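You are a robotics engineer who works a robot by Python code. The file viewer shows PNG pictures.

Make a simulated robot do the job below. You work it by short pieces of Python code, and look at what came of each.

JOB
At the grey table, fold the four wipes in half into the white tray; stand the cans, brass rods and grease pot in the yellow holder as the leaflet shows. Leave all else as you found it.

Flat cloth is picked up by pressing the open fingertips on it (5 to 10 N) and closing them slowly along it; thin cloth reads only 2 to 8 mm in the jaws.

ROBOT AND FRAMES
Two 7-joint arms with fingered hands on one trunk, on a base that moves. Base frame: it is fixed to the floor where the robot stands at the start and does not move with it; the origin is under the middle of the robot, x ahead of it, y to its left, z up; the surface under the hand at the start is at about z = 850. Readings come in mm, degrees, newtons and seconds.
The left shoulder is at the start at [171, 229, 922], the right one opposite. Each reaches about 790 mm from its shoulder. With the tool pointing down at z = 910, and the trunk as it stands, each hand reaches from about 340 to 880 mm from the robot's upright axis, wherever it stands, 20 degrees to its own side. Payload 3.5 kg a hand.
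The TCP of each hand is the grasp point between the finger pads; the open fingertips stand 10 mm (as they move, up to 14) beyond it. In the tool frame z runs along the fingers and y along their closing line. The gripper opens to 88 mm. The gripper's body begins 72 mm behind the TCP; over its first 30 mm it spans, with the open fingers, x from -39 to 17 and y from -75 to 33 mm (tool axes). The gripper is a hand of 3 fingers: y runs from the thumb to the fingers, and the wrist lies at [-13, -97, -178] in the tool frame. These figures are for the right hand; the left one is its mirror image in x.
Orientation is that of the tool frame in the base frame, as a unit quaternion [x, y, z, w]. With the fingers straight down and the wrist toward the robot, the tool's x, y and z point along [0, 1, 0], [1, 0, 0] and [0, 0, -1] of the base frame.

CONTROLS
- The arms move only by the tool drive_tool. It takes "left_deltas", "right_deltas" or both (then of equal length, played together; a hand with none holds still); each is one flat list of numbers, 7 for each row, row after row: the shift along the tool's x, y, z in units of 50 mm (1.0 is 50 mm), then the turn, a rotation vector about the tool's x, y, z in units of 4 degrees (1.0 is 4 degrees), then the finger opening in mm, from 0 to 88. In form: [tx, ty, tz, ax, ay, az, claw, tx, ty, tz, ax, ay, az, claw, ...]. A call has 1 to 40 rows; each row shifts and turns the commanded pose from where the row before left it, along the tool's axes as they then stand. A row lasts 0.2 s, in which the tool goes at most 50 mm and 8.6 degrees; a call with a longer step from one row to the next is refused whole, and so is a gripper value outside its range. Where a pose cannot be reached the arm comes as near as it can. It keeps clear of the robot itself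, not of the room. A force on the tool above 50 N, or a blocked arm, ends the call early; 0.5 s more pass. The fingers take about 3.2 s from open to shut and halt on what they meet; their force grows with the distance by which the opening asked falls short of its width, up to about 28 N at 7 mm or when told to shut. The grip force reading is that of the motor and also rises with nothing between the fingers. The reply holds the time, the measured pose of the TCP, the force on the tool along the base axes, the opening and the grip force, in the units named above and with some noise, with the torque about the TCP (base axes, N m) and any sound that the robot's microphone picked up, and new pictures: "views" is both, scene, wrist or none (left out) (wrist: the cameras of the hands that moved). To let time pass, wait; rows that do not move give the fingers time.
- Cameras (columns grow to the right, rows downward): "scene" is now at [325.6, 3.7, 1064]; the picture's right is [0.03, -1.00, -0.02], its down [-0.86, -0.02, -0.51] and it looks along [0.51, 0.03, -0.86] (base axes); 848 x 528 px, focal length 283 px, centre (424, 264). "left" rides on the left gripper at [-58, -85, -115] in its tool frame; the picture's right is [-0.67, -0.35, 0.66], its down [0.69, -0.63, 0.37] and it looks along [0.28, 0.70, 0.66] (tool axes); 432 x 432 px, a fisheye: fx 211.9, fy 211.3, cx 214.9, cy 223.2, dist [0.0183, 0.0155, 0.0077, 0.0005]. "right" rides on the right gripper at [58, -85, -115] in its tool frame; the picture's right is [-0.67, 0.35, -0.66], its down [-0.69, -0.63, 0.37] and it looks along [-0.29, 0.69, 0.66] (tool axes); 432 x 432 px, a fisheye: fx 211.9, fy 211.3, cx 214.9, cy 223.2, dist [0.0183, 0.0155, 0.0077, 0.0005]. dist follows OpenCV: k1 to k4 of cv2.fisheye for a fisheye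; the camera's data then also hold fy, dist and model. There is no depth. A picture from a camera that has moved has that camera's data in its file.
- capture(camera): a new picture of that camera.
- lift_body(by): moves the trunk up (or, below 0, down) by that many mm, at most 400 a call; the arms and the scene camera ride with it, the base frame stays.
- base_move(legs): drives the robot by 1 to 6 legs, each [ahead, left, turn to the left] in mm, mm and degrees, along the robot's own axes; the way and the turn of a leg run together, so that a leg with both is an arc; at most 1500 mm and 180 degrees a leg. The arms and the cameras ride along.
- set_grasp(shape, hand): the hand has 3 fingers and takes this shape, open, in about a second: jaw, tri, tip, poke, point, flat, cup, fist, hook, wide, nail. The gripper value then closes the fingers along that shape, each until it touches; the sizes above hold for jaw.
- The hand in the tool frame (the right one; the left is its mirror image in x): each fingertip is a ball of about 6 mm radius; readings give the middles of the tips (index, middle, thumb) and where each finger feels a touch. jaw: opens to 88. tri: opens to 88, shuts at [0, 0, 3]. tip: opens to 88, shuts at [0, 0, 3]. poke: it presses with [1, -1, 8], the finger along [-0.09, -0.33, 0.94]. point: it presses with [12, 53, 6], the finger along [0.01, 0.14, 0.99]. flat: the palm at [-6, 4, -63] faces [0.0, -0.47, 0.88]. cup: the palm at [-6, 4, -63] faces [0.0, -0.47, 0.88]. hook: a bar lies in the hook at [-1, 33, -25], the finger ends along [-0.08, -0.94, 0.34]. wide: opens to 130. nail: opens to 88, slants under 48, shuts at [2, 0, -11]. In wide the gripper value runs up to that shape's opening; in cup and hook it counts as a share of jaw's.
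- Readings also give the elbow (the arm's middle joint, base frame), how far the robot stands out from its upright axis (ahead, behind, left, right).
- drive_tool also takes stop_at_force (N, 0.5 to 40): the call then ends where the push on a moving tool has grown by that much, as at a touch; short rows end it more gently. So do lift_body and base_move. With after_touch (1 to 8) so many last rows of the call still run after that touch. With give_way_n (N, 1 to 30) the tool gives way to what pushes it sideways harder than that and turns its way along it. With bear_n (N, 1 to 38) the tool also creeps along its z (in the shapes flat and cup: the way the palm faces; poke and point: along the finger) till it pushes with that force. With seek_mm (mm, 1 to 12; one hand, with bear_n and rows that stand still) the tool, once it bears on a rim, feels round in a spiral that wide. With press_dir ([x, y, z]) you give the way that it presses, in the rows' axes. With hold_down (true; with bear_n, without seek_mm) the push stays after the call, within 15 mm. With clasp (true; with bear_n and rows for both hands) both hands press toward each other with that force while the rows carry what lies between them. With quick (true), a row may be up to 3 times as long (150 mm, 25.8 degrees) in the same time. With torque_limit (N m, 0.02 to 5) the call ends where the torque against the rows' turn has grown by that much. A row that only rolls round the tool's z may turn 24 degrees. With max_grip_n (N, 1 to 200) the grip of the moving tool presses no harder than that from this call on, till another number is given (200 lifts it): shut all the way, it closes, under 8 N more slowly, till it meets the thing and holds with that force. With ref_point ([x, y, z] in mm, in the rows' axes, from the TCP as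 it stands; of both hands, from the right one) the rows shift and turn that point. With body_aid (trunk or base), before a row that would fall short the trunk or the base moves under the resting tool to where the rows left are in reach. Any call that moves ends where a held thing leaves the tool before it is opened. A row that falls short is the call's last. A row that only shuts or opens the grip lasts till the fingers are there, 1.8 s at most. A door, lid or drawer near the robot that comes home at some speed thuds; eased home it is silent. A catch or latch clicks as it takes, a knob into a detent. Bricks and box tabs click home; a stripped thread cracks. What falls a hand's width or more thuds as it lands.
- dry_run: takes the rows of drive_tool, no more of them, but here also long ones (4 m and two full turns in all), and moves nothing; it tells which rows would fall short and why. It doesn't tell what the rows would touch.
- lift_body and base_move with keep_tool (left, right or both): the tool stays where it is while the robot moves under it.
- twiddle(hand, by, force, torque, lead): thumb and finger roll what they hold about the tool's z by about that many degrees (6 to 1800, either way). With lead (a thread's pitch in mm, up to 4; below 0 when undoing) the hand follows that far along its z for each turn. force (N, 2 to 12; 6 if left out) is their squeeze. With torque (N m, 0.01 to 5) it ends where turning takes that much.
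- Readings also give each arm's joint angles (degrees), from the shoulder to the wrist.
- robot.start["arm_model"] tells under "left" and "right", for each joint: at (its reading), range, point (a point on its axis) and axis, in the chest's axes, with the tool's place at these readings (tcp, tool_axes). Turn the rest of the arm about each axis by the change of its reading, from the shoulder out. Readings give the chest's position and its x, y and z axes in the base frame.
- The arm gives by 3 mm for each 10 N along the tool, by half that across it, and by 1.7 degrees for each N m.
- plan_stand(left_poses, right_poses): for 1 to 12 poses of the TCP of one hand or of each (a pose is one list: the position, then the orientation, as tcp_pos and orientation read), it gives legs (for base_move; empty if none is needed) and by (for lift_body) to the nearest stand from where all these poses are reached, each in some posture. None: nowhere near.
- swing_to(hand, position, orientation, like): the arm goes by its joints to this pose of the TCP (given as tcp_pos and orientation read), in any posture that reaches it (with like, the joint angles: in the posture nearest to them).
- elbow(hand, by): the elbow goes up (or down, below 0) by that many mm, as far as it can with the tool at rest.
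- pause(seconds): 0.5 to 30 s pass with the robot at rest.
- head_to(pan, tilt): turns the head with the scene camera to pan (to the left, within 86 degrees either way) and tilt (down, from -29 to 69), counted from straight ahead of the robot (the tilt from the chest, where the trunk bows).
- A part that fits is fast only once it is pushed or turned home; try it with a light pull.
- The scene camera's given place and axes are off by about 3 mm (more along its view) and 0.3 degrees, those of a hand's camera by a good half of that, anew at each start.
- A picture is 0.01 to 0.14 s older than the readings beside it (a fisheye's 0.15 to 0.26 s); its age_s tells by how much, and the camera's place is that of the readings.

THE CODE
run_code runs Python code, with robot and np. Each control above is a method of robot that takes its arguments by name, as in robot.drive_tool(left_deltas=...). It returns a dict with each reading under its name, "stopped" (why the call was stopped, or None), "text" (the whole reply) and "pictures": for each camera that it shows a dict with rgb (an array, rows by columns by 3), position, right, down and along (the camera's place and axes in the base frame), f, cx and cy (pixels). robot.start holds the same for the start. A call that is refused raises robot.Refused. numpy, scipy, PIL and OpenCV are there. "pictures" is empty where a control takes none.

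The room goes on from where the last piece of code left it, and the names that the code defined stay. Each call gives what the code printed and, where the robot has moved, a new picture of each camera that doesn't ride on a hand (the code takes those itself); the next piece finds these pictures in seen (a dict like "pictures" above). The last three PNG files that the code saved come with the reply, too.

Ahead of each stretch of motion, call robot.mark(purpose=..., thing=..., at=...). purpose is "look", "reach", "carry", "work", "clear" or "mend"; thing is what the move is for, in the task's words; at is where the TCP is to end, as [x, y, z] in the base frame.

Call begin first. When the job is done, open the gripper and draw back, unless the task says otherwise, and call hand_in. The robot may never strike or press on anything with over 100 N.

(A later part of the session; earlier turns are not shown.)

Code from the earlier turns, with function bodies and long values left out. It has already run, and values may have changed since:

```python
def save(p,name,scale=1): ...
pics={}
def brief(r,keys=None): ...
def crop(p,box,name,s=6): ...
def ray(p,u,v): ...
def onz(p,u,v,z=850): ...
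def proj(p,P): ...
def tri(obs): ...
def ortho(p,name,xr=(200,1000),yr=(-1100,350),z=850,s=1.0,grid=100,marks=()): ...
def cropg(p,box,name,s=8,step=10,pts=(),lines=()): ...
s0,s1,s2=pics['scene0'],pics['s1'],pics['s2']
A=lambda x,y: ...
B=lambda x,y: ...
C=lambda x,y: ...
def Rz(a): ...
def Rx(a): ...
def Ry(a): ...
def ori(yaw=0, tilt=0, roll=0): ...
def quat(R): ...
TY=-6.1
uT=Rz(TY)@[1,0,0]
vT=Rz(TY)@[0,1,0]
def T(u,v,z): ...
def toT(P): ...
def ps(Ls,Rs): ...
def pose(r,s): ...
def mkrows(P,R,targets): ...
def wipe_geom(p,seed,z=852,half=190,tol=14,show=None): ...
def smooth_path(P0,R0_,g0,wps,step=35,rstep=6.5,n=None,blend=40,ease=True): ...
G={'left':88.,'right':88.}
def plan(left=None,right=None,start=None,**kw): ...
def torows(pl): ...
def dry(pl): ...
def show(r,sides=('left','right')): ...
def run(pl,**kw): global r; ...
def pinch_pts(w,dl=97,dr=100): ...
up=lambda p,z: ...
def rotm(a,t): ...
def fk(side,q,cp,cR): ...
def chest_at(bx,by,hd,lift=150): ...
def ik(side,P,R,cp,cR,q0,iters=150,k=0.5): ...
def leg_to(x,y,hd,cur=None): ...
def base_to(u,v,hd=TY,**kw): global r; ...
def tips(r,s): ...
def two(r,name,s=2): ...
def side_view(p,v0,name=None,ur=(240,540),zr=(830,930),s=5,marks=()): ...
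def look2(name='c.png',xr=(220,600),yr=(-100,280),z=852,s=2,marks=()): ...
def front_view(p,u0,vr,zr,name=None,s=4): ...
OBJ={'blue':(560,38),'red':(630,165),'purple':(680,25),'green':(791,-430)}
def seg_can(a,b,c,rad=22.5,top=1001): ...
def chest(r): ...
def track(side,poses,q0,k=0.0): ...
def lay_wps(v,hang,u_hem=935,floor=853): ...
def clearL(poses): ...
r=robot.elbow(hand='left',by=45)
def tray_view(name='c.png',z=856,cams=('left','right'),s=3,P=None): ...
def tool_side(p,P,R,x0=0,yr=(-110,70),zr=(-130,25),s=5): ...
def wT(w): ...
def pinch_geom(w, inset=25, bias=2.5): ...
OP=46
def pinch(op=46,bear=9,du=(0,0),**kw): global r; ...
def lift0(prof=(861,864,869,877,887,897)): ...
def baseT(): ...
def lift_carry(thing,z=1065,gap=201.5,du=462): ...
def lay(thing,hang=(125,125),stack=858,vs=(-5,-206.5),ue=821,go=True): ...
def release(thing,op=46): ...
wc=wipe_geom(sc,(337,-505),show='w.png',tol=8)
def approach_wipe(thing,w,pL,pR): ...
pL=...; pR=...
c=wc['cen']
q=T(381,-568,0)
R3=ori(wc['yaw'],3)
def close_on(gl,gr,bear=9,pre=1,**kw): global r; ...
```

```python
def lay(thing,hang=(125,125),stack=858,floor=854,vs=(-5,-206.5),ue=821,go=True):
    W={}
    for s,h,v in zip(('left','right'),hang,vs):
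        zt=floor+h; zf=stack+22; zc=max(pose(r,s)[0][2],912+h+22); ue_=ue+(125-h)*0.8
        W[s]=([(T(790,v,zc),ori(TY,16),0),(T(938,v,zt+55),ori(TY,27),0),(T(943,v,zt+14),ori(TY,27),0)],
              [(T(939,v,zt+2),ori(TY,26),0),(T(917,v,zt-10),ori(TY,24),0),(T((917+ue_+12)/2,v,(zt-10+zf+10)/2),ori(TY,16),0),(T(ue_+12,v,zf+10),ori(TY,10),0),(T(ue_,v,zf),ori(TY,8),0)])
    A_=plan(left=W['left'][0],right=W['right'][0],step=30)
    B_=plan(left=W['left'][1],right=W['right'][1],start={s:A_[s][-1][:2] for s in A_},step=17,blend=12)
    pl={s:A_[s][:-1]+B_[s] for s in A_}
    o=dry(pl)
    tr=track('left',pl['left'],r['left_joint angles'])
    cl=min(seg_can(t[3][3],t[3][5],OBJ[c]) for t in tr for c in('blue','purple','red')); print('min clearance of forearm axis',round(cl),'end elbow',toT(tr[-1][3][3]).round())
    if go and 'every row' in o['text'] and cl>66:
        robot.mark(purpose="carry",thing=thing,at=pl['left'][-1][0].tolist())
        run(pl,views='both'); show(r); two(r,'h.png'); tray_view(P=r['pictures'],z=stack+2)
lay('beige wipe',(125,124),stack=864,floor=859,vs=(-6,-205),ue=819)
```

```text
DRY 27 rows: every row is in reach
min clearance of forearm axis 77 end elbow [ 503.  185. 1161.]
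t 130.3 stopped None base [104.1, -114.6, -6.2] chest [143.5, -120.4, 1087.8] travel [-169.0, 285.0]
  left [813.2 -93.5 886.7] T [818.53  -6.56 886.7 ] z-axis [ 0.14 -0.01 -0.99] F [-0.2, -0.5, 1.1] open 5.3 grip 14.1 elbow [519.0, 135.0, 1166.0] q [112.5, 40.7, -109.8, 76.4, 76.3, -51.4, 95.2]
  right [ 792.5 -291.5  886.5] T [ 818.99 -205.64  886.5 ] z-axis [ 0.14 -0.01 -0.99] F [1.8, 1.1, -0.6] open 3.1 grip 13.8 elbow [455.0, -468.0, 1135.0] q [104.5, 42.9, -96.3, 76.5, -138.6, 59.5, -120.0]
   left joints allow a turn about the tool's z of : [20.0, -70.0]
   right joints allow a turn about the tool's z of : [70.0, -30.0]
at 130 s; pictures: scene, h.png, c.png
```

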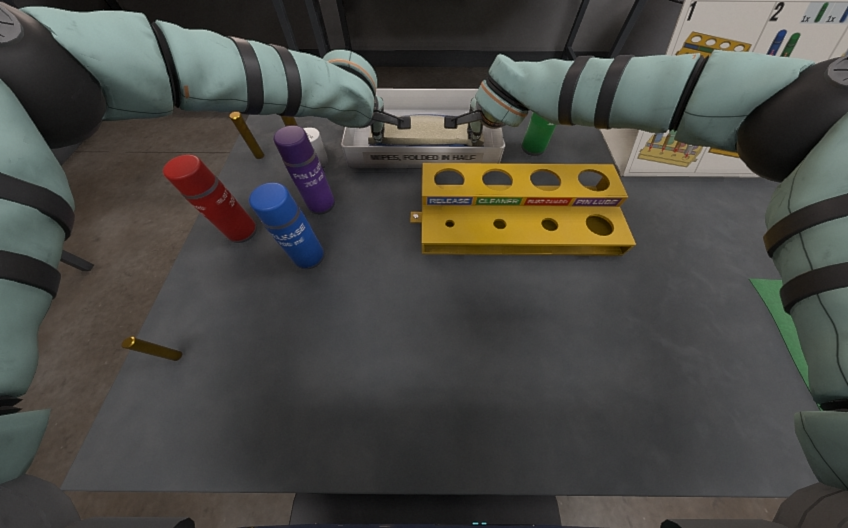

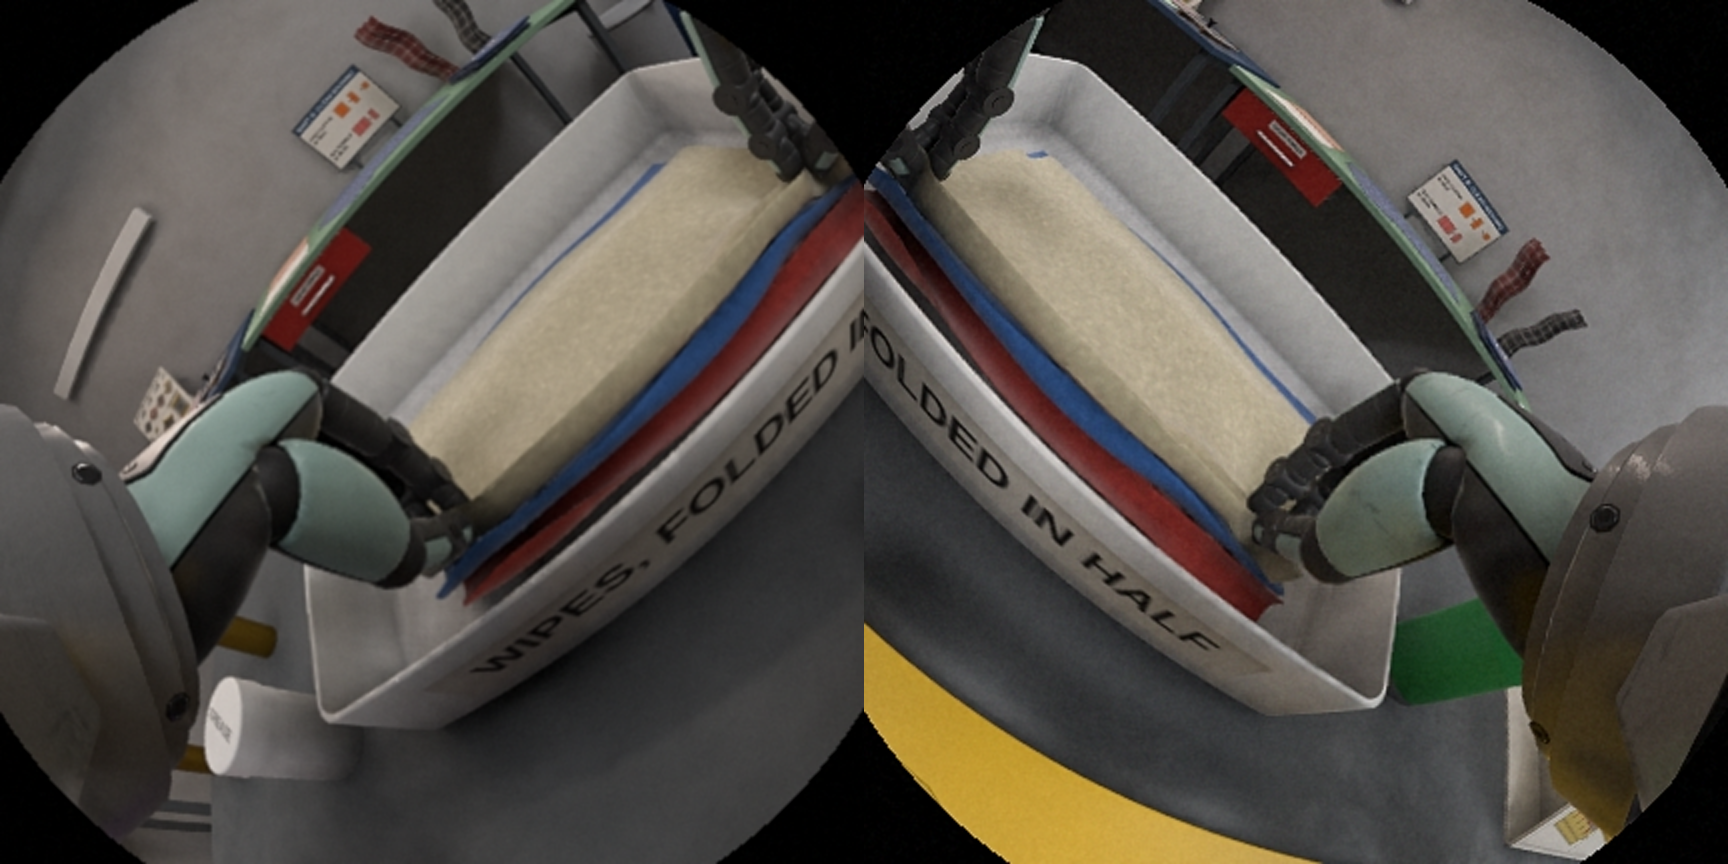

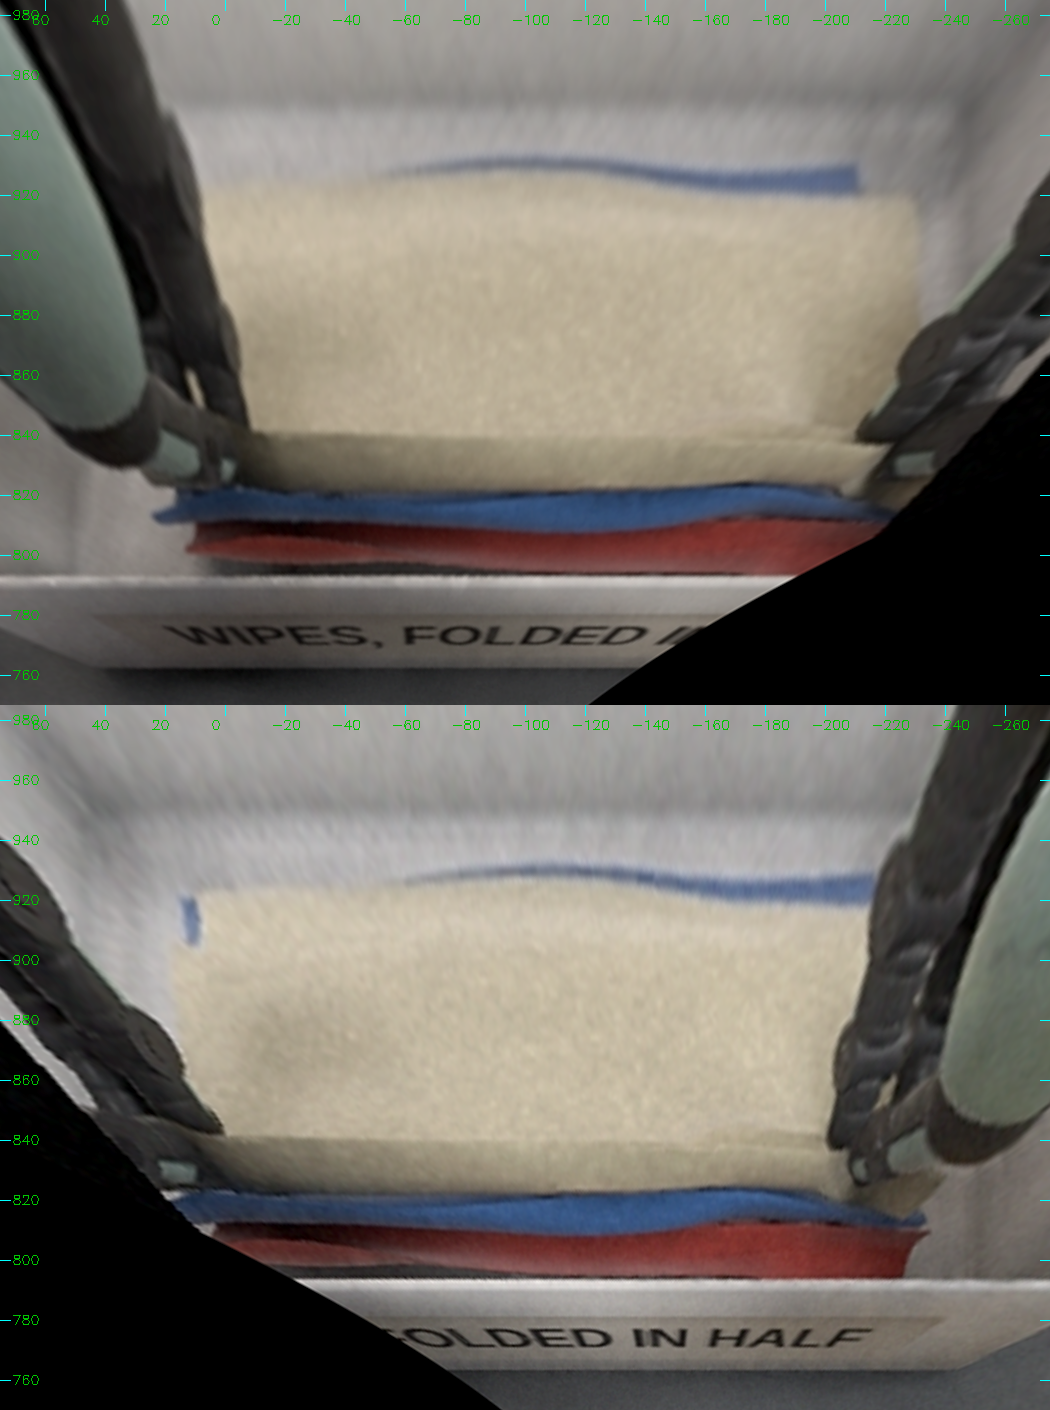

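```python
release('beige wipe'); tray_view(P=r['pictures'],z=867)
for c_ in('left','right','scene'): pics[c_+'12']=r['pictures'][c_]
wg=wipe_geom(pics['s11'],(305,-795),show='w.png'); print(wT(wg)); pL,pR=pinch_geom(wg,bias=4)
print('leg foot',toT(onz(pics['s11'],534,381,0)),toT(onz(pics['s11'],250,379,0)),'table corner',toT(onz(pics['s11'],765,339,850)))
print(r['stands out'])
```

```text
t 132.1 stopped None base [104.1, -114.6, -6.2] chest [142.4, -120.3, 1089.6] travel [-169.0, 285.0]
  left [780.1 -89.3 976.6] T [785.17  -5.9  976.6 ] z-axis [ 0.03 -0.   -1.  ] F [0.7, 1.6, 1.3] open 39.1 grip 0.1 elbow [499.0, 152.0, 1223.0] q [122.0, 46.6, -106.8, 81.0, 98.2, -61.4, 84.5]
  right [ 759.7 -288.1  976.3] T [ 786.01 -205.74  976.3 ] z-axis [ 0.03 -0.   -1.  ] F [1.0, -1.2, -2.8] open 40.6 grip 0.1 elbow [438.0, -477.0, 1195.0] q [114.7, 48.2, -95.0, 81.0, -124.1, 69.7, -133.5]
   left joints allow a turn about the tool's z of : [90.0, -80.0]
   right joints allow a turn about the tool's z of : [80.0, -30.0]
([array([ 507.9, -645.2]), array([ 487.7, -888.7]), array([ 240.5, -867.4]), array([ 259.6, -622.4])], array([ 373.9, -755.9]), array([ 377.9, -758.9]), np.float64(-10.9), 249, 245)
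edges 121.4 -130.1 pinch T [ 388.01 -661.08] [ 370.9  -860.35]
leg foot [ 270.68 -916.75    0.  ] [278.95 276.77   0.  ] table corner [ 222.08 -966.87  850.  ]
[720.0, 260.0, 380.0, 400.0]
at 132 s; pictures: scene, h.png, c.png, w.png
```

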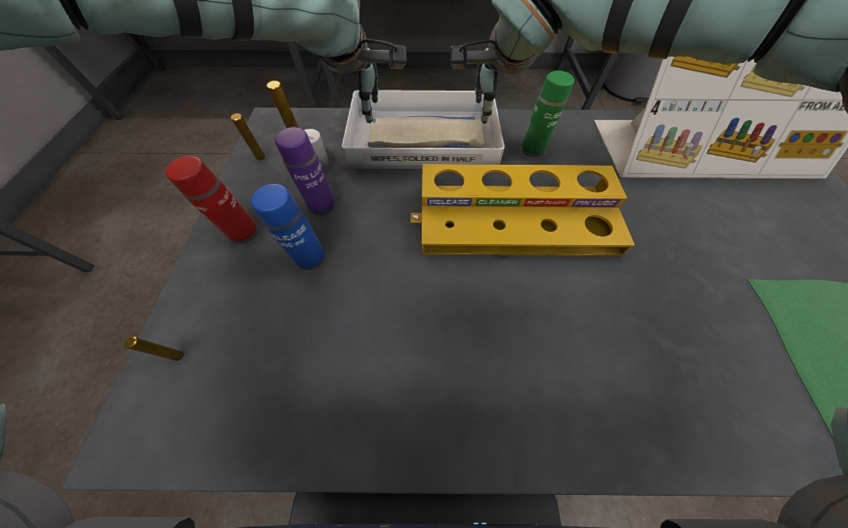

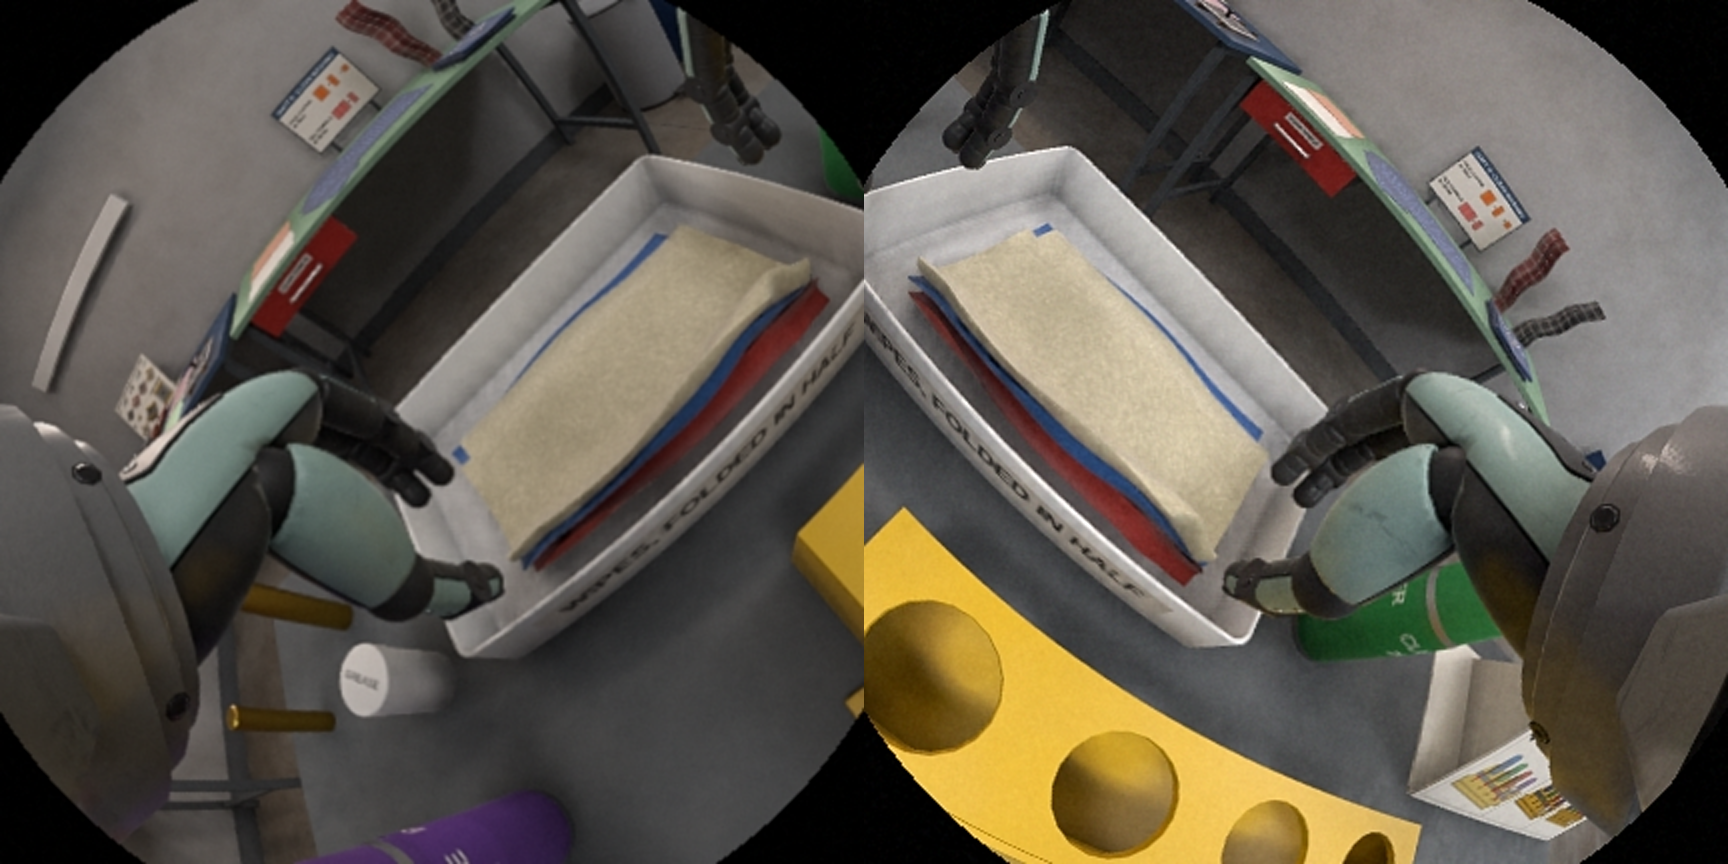

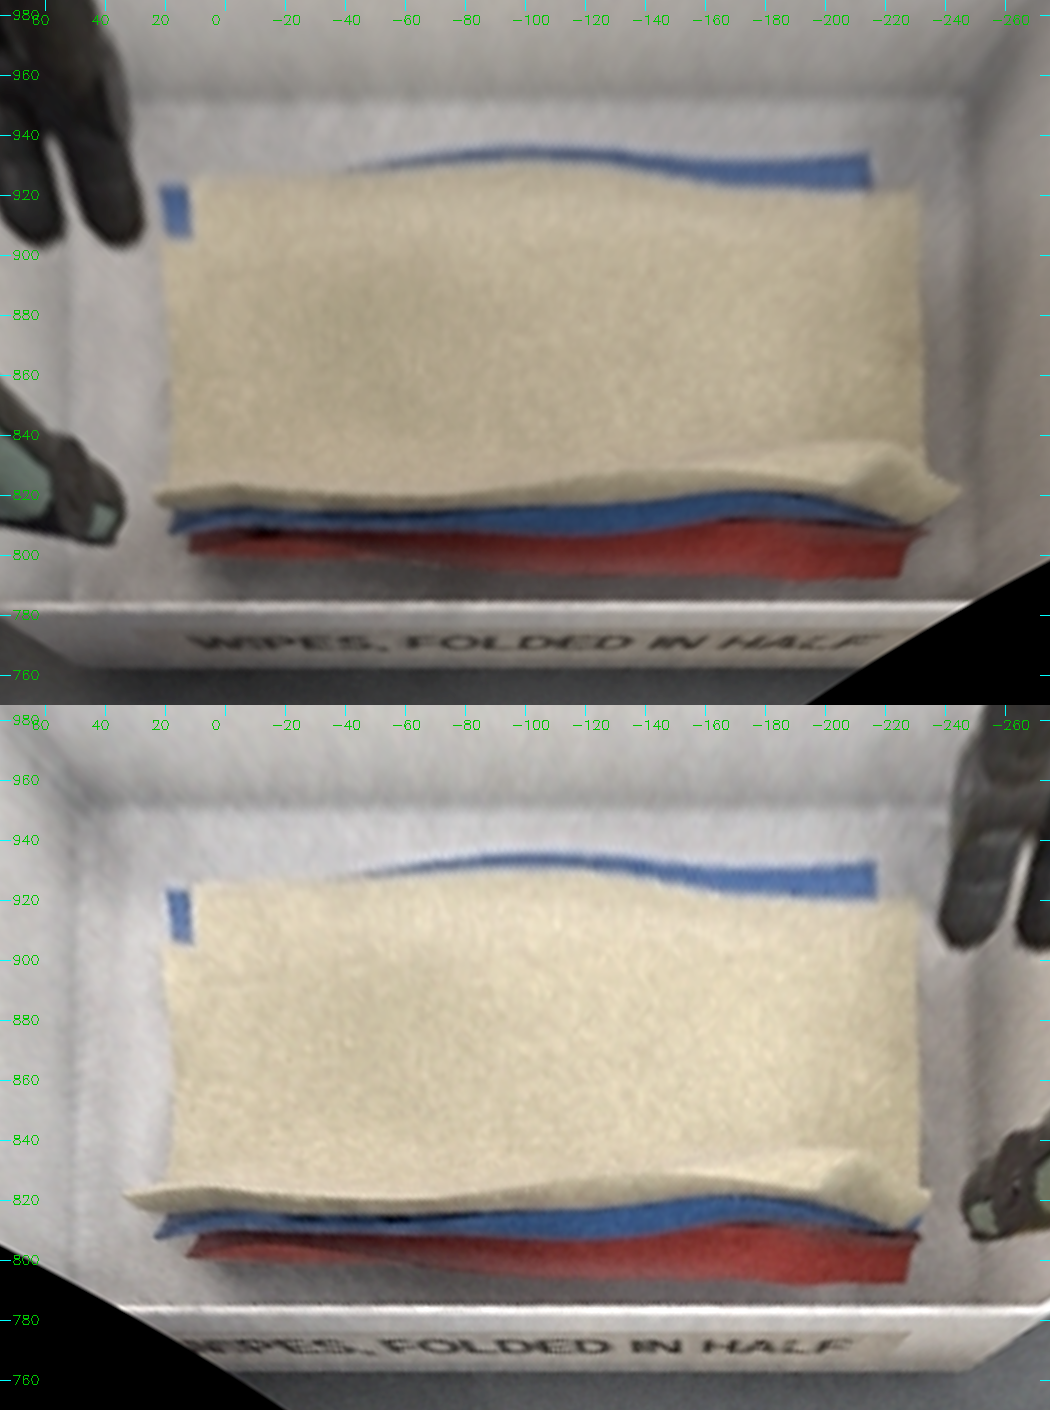

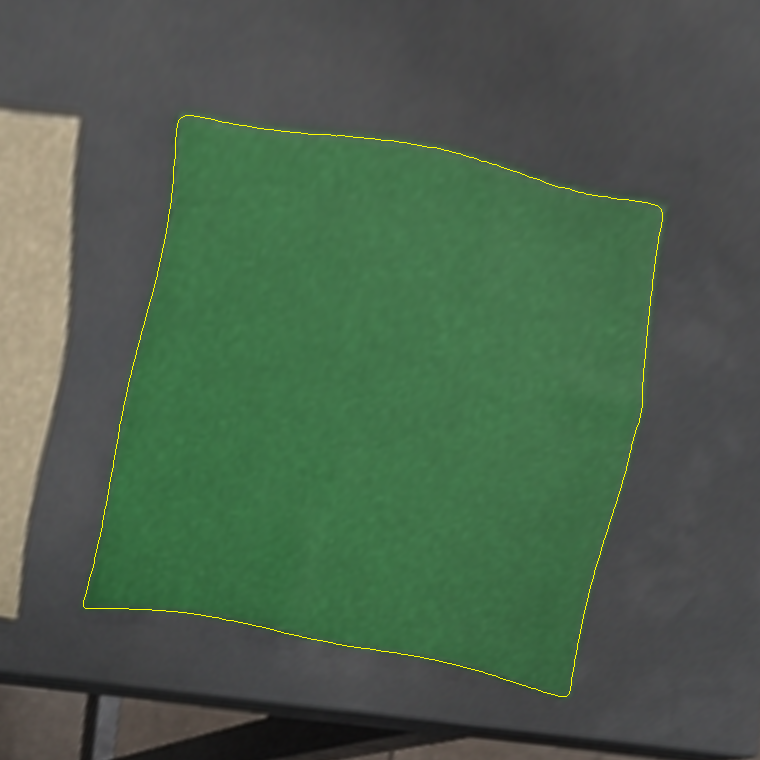

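```python
print('leaflet bottom',toT(onz(pics['s11'],448,120,851)),toT(onz(pics['s11'],627,122,851)))
X,e=tri([(s1,672,202),(s2,404,110)]); print('top-left',toT(X),e)
X,e=tri([(s1,672,202),(s2,404,110),(pics['s12' if 's12' in pics else 'scene12'],682,0)][:2]); 
for side in('left','right'):
    u,v,z=toT(pose(r,side)[0]); f=(-513+24-v)/(-735+103); print(side,'at leaflet edge u=',u-186*f)
```

```text
leaflet bottom [ 752.52 -513.92  851.  ] [ 744.44 -944.77  851.  ]
top-left [ 892.4  -511.96 1113.38] [array([ 0.3, -0.4]), array([-0.1,  0.4])]
left at leaflet edge u= 642.9935928064804
right at leaflet edge u= 702.6487057558172
at 132 s; pictures: none, as the robot has not moved
```

```python
pL=pL+1.5*vT
robot.mark(purpose="reach",thing="green wipe",at=up(pL,862).tolist())
base_to(-75,-735)
sc=r['pictures']['scene']; pics['s13']=sc
w2=wipe_geom(sc,(305,-795)); print(wT(w2)); qL,qR=pinch_geom(w2,bias=4); qL=qL+1.5*vT
if np.linalg.norm(qL-pL)<6 and np.linalg.norm(qR-pR)<6: pL=(pL+qL)/2; pR=(pR+qR)/2
def approach_wipe(thing,w,pL,pR,tilt=2.5):
    Rw=ori(w['yaw'],tilt)
    robot.mark(purpose="reach",thing=thing,at=up(pL,862).tolist())
    pl=plan(left=[(up(pL+40*uT,950),Rw,OP),(up(pL,905),Rw,OP),(up(pL,865),Rw,OP)],right=[(up(pR+40*uT,950),Rw,OP),(up(pR,905),Rw,OP),(up(pR,865),Rw,OP)],step=32,blend=25)
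    o=dry(pl)
    if 'every row' in o['text']:
        run(pl); show(r)
        c=w['cen']
        return look2(xr=(int(c[0])-190,int(c[0])+190),yr=(int(c[1])-190,int(c[1])+190),marks=[tuple(x) for x in w['cor']])
if r['stopped'] is None: ps_=approach_wipe('green wipe',wg,pL,pR)
```

```text
base now T [ -76.91 -733.32] -6.3 stopped None
([array([ 509.1, -646.6]), array([ 490.3, -889.9]), array([ 240.7, -868.8]), array([ 260.8, -623.8])], array([ 375.2, -757.3]), array([ 378.9, -760.6]), np.float64(-10.9), 250, 245)
edges 121.5 -130.3 pinch T [ 388.82 -662.52] [ 371.99 -861.82]
DRY 11 rows: every row is in reach
t 139.4 stopped None base [-154.4, -720.8, -6.3] chest [-116.8, -728.1, 1090.5] travel [-170.0, 284.0]
  left [ 316.4 -697.9  864.1] T [ 388.77 -660.33  864.1 ] z-axis [ 0.05 -0.   -1.  ] F [-1.1, -0.2, 0.6] open 45.6 grip 0.1 elbow [242.0, -438.0, 1213.0] q [119.8, 49.5, -114.2, 129.8, 67.0, -76.2, 139.5]
  right [ 277.8 -895.1  864.5] T [ 371.34 -860.51  864.5 ] z-axis [ 0.04 -0.   -1.  ] F [1.2, -0.6, -0.8] open 44.4 grip 0.0 elbow [152.0, -1138.0, 1182.0] q [111.0, 58.3, -106.7, 136.3, -161.9, 90.3, -87.8]
   left joints allow a turn about the tool's z of : [70.0, -60.0]
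   right joints allow a turn about the tool's z of : [310.0, -70.0]
at 139 s; pictures: scene, c.png
```

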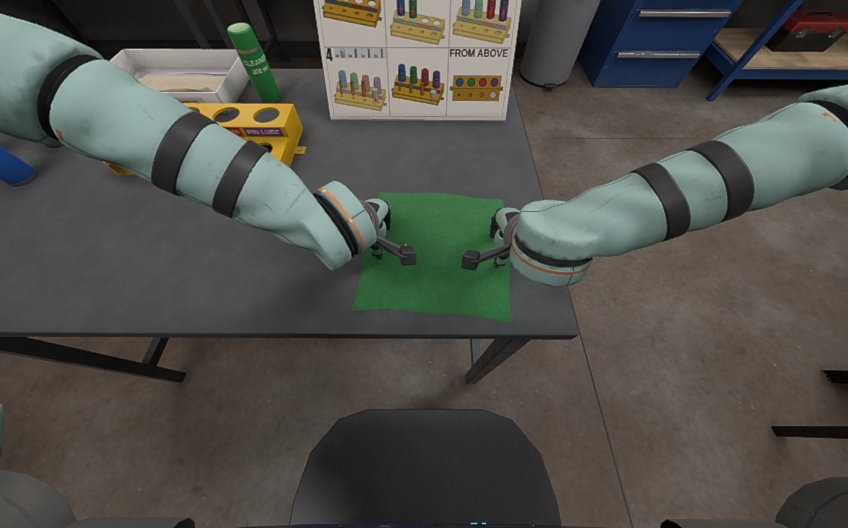

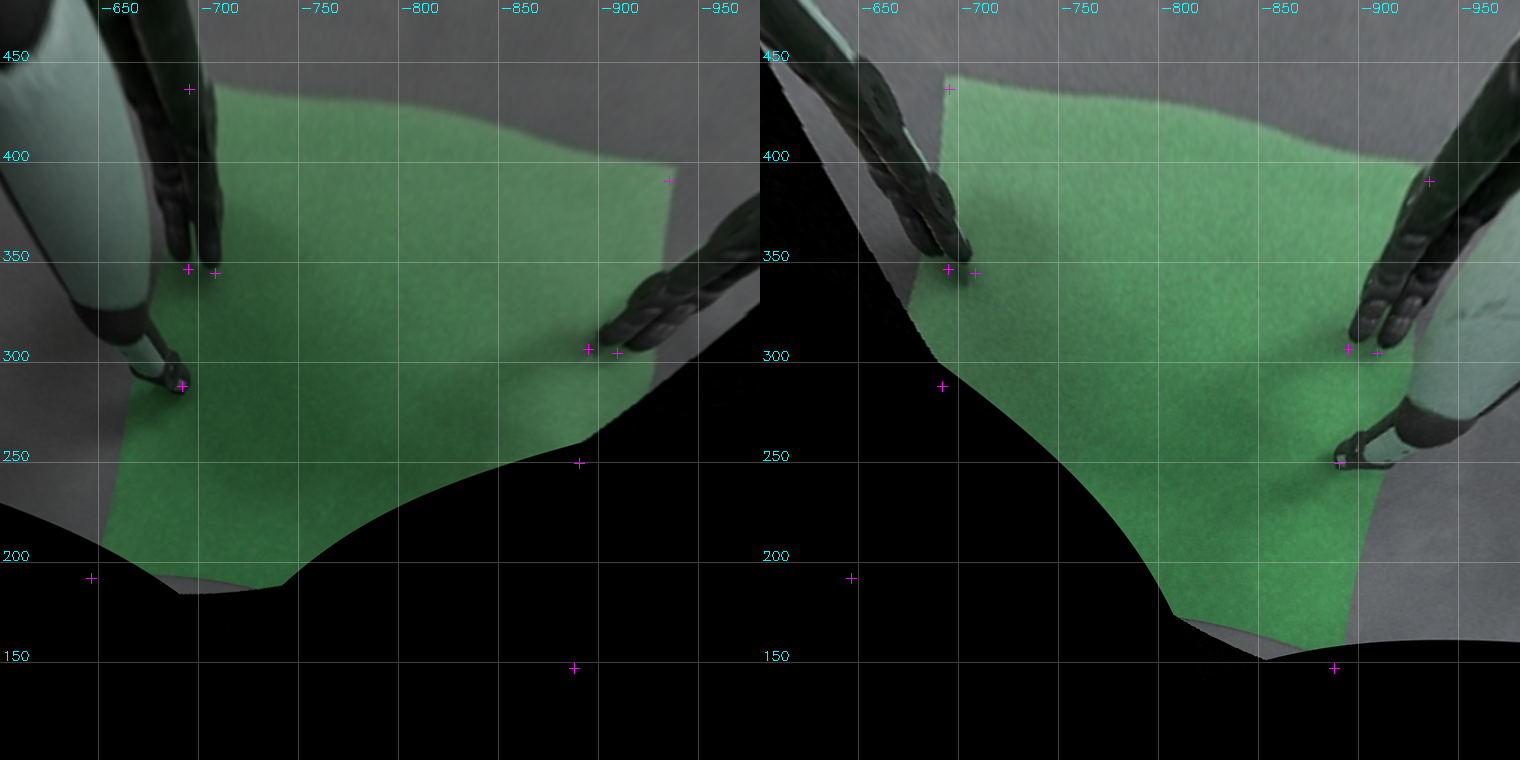

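```python
robot.mark(purpose="work",thing="green wipe",at=up(pL,859).tolist())
pinch(OP,10,du=(0,1.5),views='both')
c=wg['cen']; ps_=look2(xr=(int(c[0])-190,int(c[0])+190),yr=(int(c[1])-190,int(c[1])+190),marks=[tuple(x) for x in wg['cor']])
two(r,'h0.png')
if r['stopped'] is None and min(r['left_finger_force'],r['right_finger_force'])>5:
    robot.mark(purpose="work",thing="green wipe",at=up(pL,900).tolist()); lift0()
```

```text
t 145.5 stopped None base [-154.3, -720.8, -6.3] chest [-119.4, -727.7, 1090.6] travel [-170.0, 284.0]
  left [ 316.7 -698.   859.4] T [ 389.08 -660.39  859.4 ] z-axis [ 0.05 -0.01 -1.  ] F [1.5, -0.4, 9.6] open 5.8 grip 14.0 elbow [244.0, -438.0, 1206.0] q [118.6, 49.2, -114.1, 129.1, 65.8, -76.3, 139.8]
  right [ 279.2 -894.4  859.2] T [ 372.66 -859.67  859.2 ] z-axis [ 0.05 -0.   -1.  ] F [-0.7, 0.0, 10.9] open 8.6 grip 14.1 elbow [155.0, -1137.0, 1177.0] q [110.0, 57.6, -107.1, 135.4, -163.1, 89.9, -87.4]
   left_mean force : [-2.33, 1.58, 9.22]
   right_mean force : [-0.31, 0.05, 9.39]
   left joints allow a turn about the tool's z of : [240.0, -30.0]
   right joints allow a turn about the tool's z of : [310.0, -80.0]
[[-4.2, 6.6, 1.6], [9.2, 3.9, 1.6], [-0.3, -5.1, 0.6]] [[4.5, 7.8, 2.7], [-8.6, 8.5, 1.6], [1.3, -3.7, -0.2]]
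t 147.4 stopped None base [-154.4, -720.8, -6.3] chest [-116.7, -728.2, 1090.4] travel [-170.0, 284.0]
  left [ 317.3 -698.4  893.1] T [ 389.72 -660.73  893.1 ] z-axis [ 0.05 -0.   -1.  ] F [-0.8, 0.9, 0.0] open 0.5 grip 13.9 elbow [232.0, -430.0, 1232.0] q [123.5, 52.0, -112.4, 130.7, 72.2, -75.7, 135.9]
  right [ 279.4 -895.1  892.8] T [ 372.93 -860.34  892.8 ] z-axis [ 0.04 -0.   -1.  ] F [0.3, -0.2, -3.2] open 8.2 grip 14.1 elbow [142.0, -1142.0, 1200.0] q [114.5, 60.7, -104.4, 137.1, -156.4, 90.2, -90.8]
   left joints allow a turn about the tool's z of : [50.0, -80.0]
   right joints allow a turn about the tool's z of : [310.0, -60.0]
[[-3.9, 5.4, 3.3], [8.5, 2.9, 2.8], [1.0, -4.5, 0.6]] [[5.3, 8.2, 1.4], [-9.5, 6.6, 1.6], [0.8, -2.9, -0.4]]
at 148 s; pictures: scene, c.png, h0.png, h.png
```

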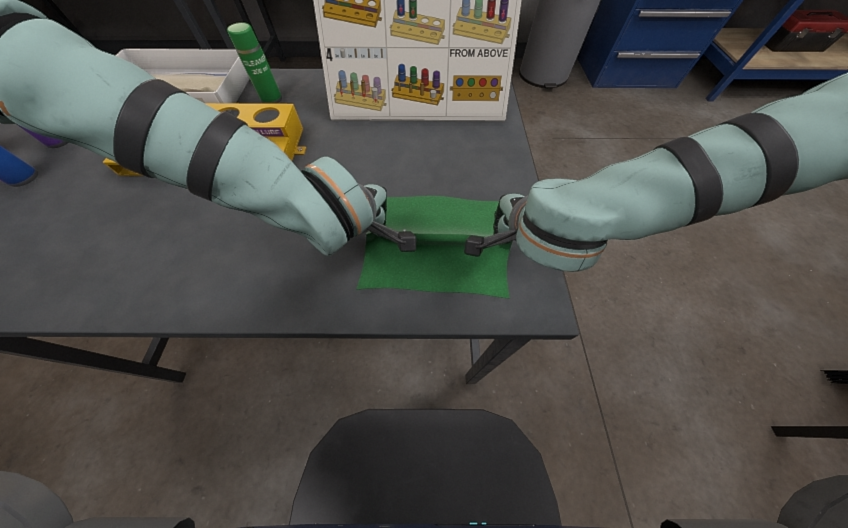

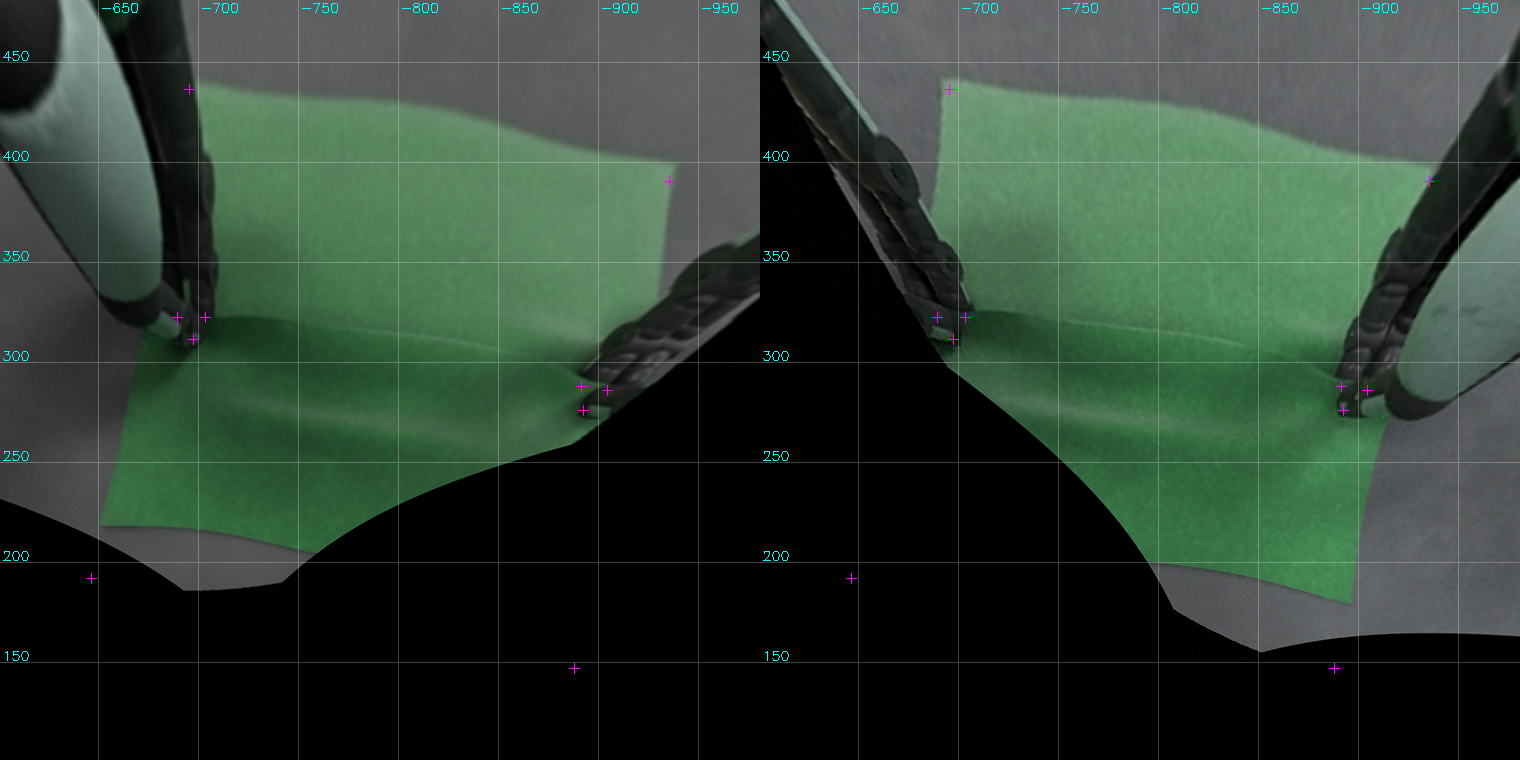

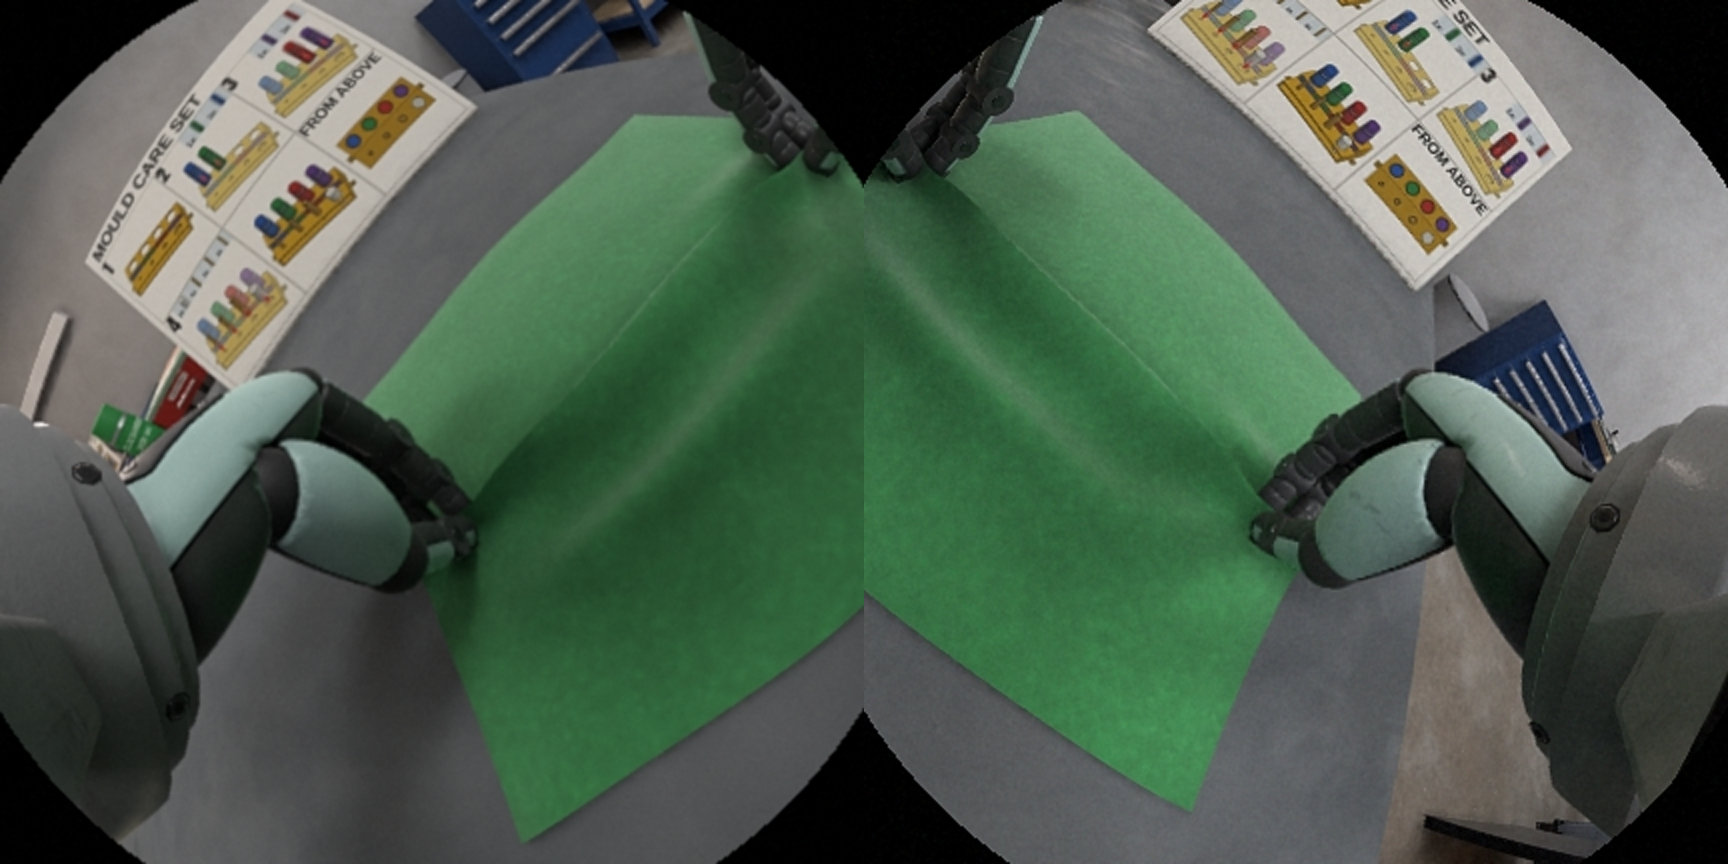

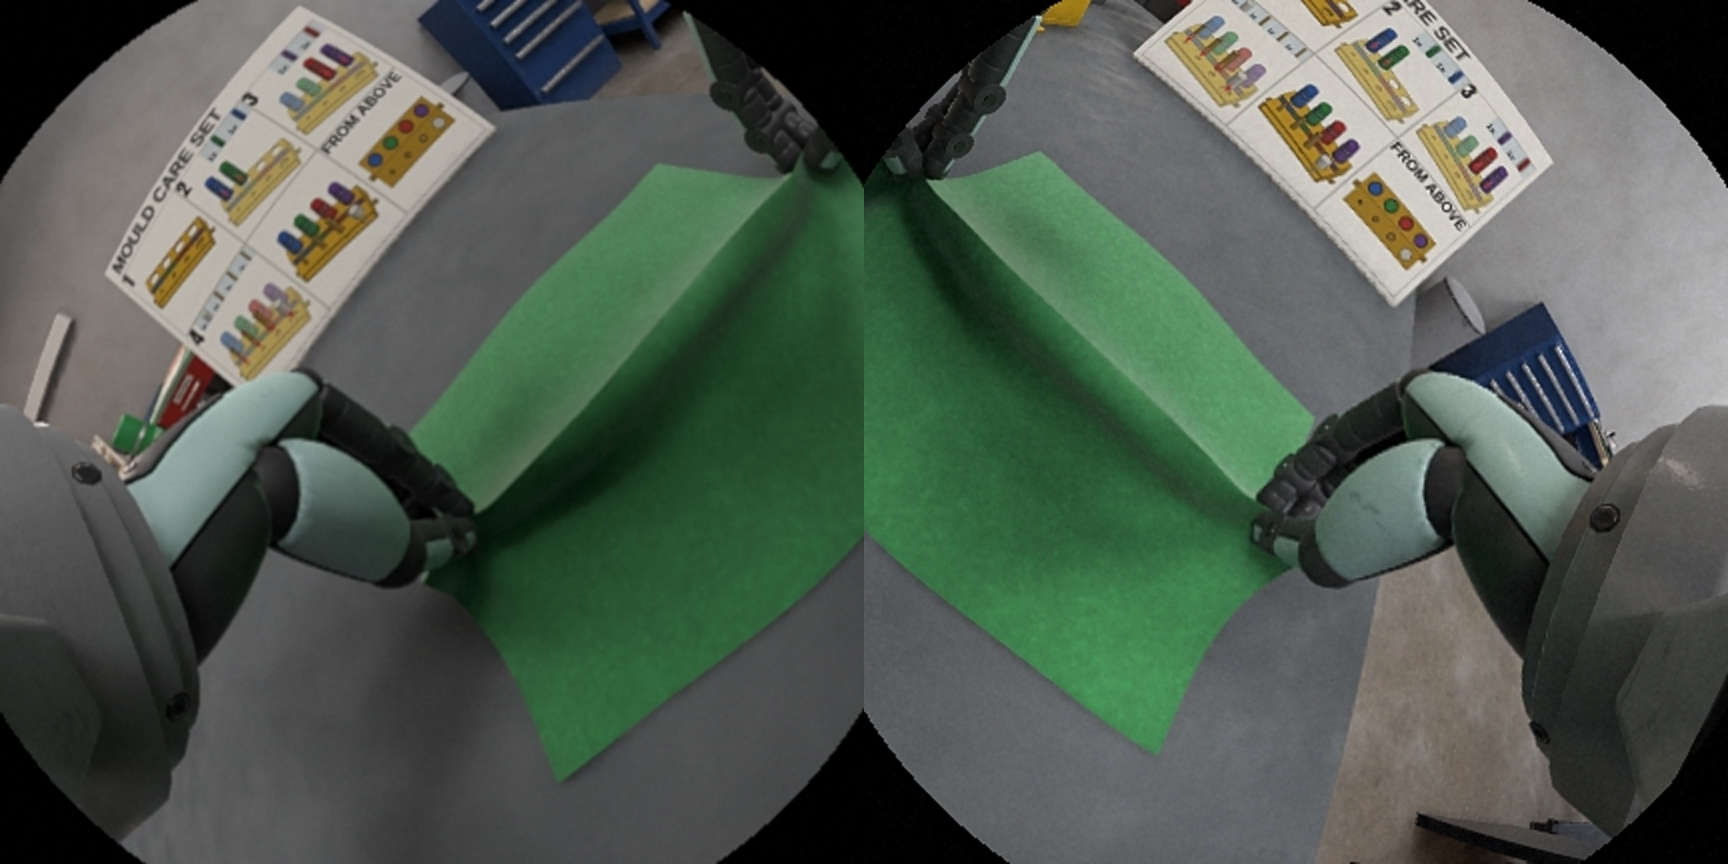

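```python
lift_carry('green wipe',gap=199,z=1068)
print(r['left_fingertips'])
if r['stopped'] is None:
    robot.mark(purpose="carry",thing="green wipe",at=T(832,-5,898).tolist())
    base_to(116,-108); show(r)
    tl=toT(pose(r,'left')[0]); 
    front_view(r['pictures']['scene'],tl[0],(tl[1]-270,tl[1]+60),(tl[2]-160,tl[2]+40),'a.png')
    hp={c:robot.capture(camera=c)['pictures'][c] for c in('left','right')}
    two({'pictures':hp},'h.png')
```

```text
DRY 10 rows: every row is in reach
t 150.2 stopped None base [-154.4, -720.8, -6.3] chest [-117.0, -727.8, 1089.9] travel [-170.0, 284.0]
  left [ 316.5 -671.8 1067.4] T [ 386.1  -634.36 1067.4 ] z-axis [ 0.07 -0.02 -1.  ] F [-1.1, 1.5, 0.3] open 0.0 grip 13.8 elbow [147.0, -374.0, 1314.0] q [146.8, 67.2, -106.8, 128.2, 106.2, -78.9, 114.5]
  right [ 294.2 -869.7 1067.4] T [ 384.95 -833.51 1067.4 ] z-axis [ 0.07 -0.01 -1.  ] F [-1.1, -0.4, -1.6] open 7.7 grip 14.5 elbow [92.0, -1140.0, 1280.0] q [134.0, 66.7, -90.9, 127.9, -126.8, 92.5, -115.1]
   left joints allow a turn about the tool's z of : [120.0, -80.0]
   right joints allow a turn about the tool's z of : [320.0, -50.0]
[[-2.5, 4.3, 3.1], [8.5, 2.9, 2.8], [0.5, -5.4, 2.4]]
base now T [ 113.47 -114.09] -6.2 stopped None
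t 155.2 stopped None base [100.7, -125.5, -6.2] chest [140.1, -129.9, 1089.9] travel [-171.0, 284.0]
  left [ 573.3  -72.2 1066.8] T [ 577.73  -10.87 1066.8 ] z-axis [ 0.07 -0.02 -1.  ] F [1.7, -0.3, 1.3] open 0.0 grip 13.8 elbow [403.0, 225.0, 1313.0] q [146.8, 67.2, -106.8, 128.3, 106.2, -78.9, 114.5]
  right [ 551.8 -270.4 1067. ] T [ 577.41 -210.23 1067.  ] z-axis [ 0.07 -0.01 -1.  ] F [-0.3, -0.4, -0.9] open 7.7 grip 14.0 elbow [350.0, -541.0, 1280.0] q [134.0, 66.6, -91.0, 127.8, -126.8, 92.6, -115.2]
at 155 s; pictures: scene, a.png, h.png
```

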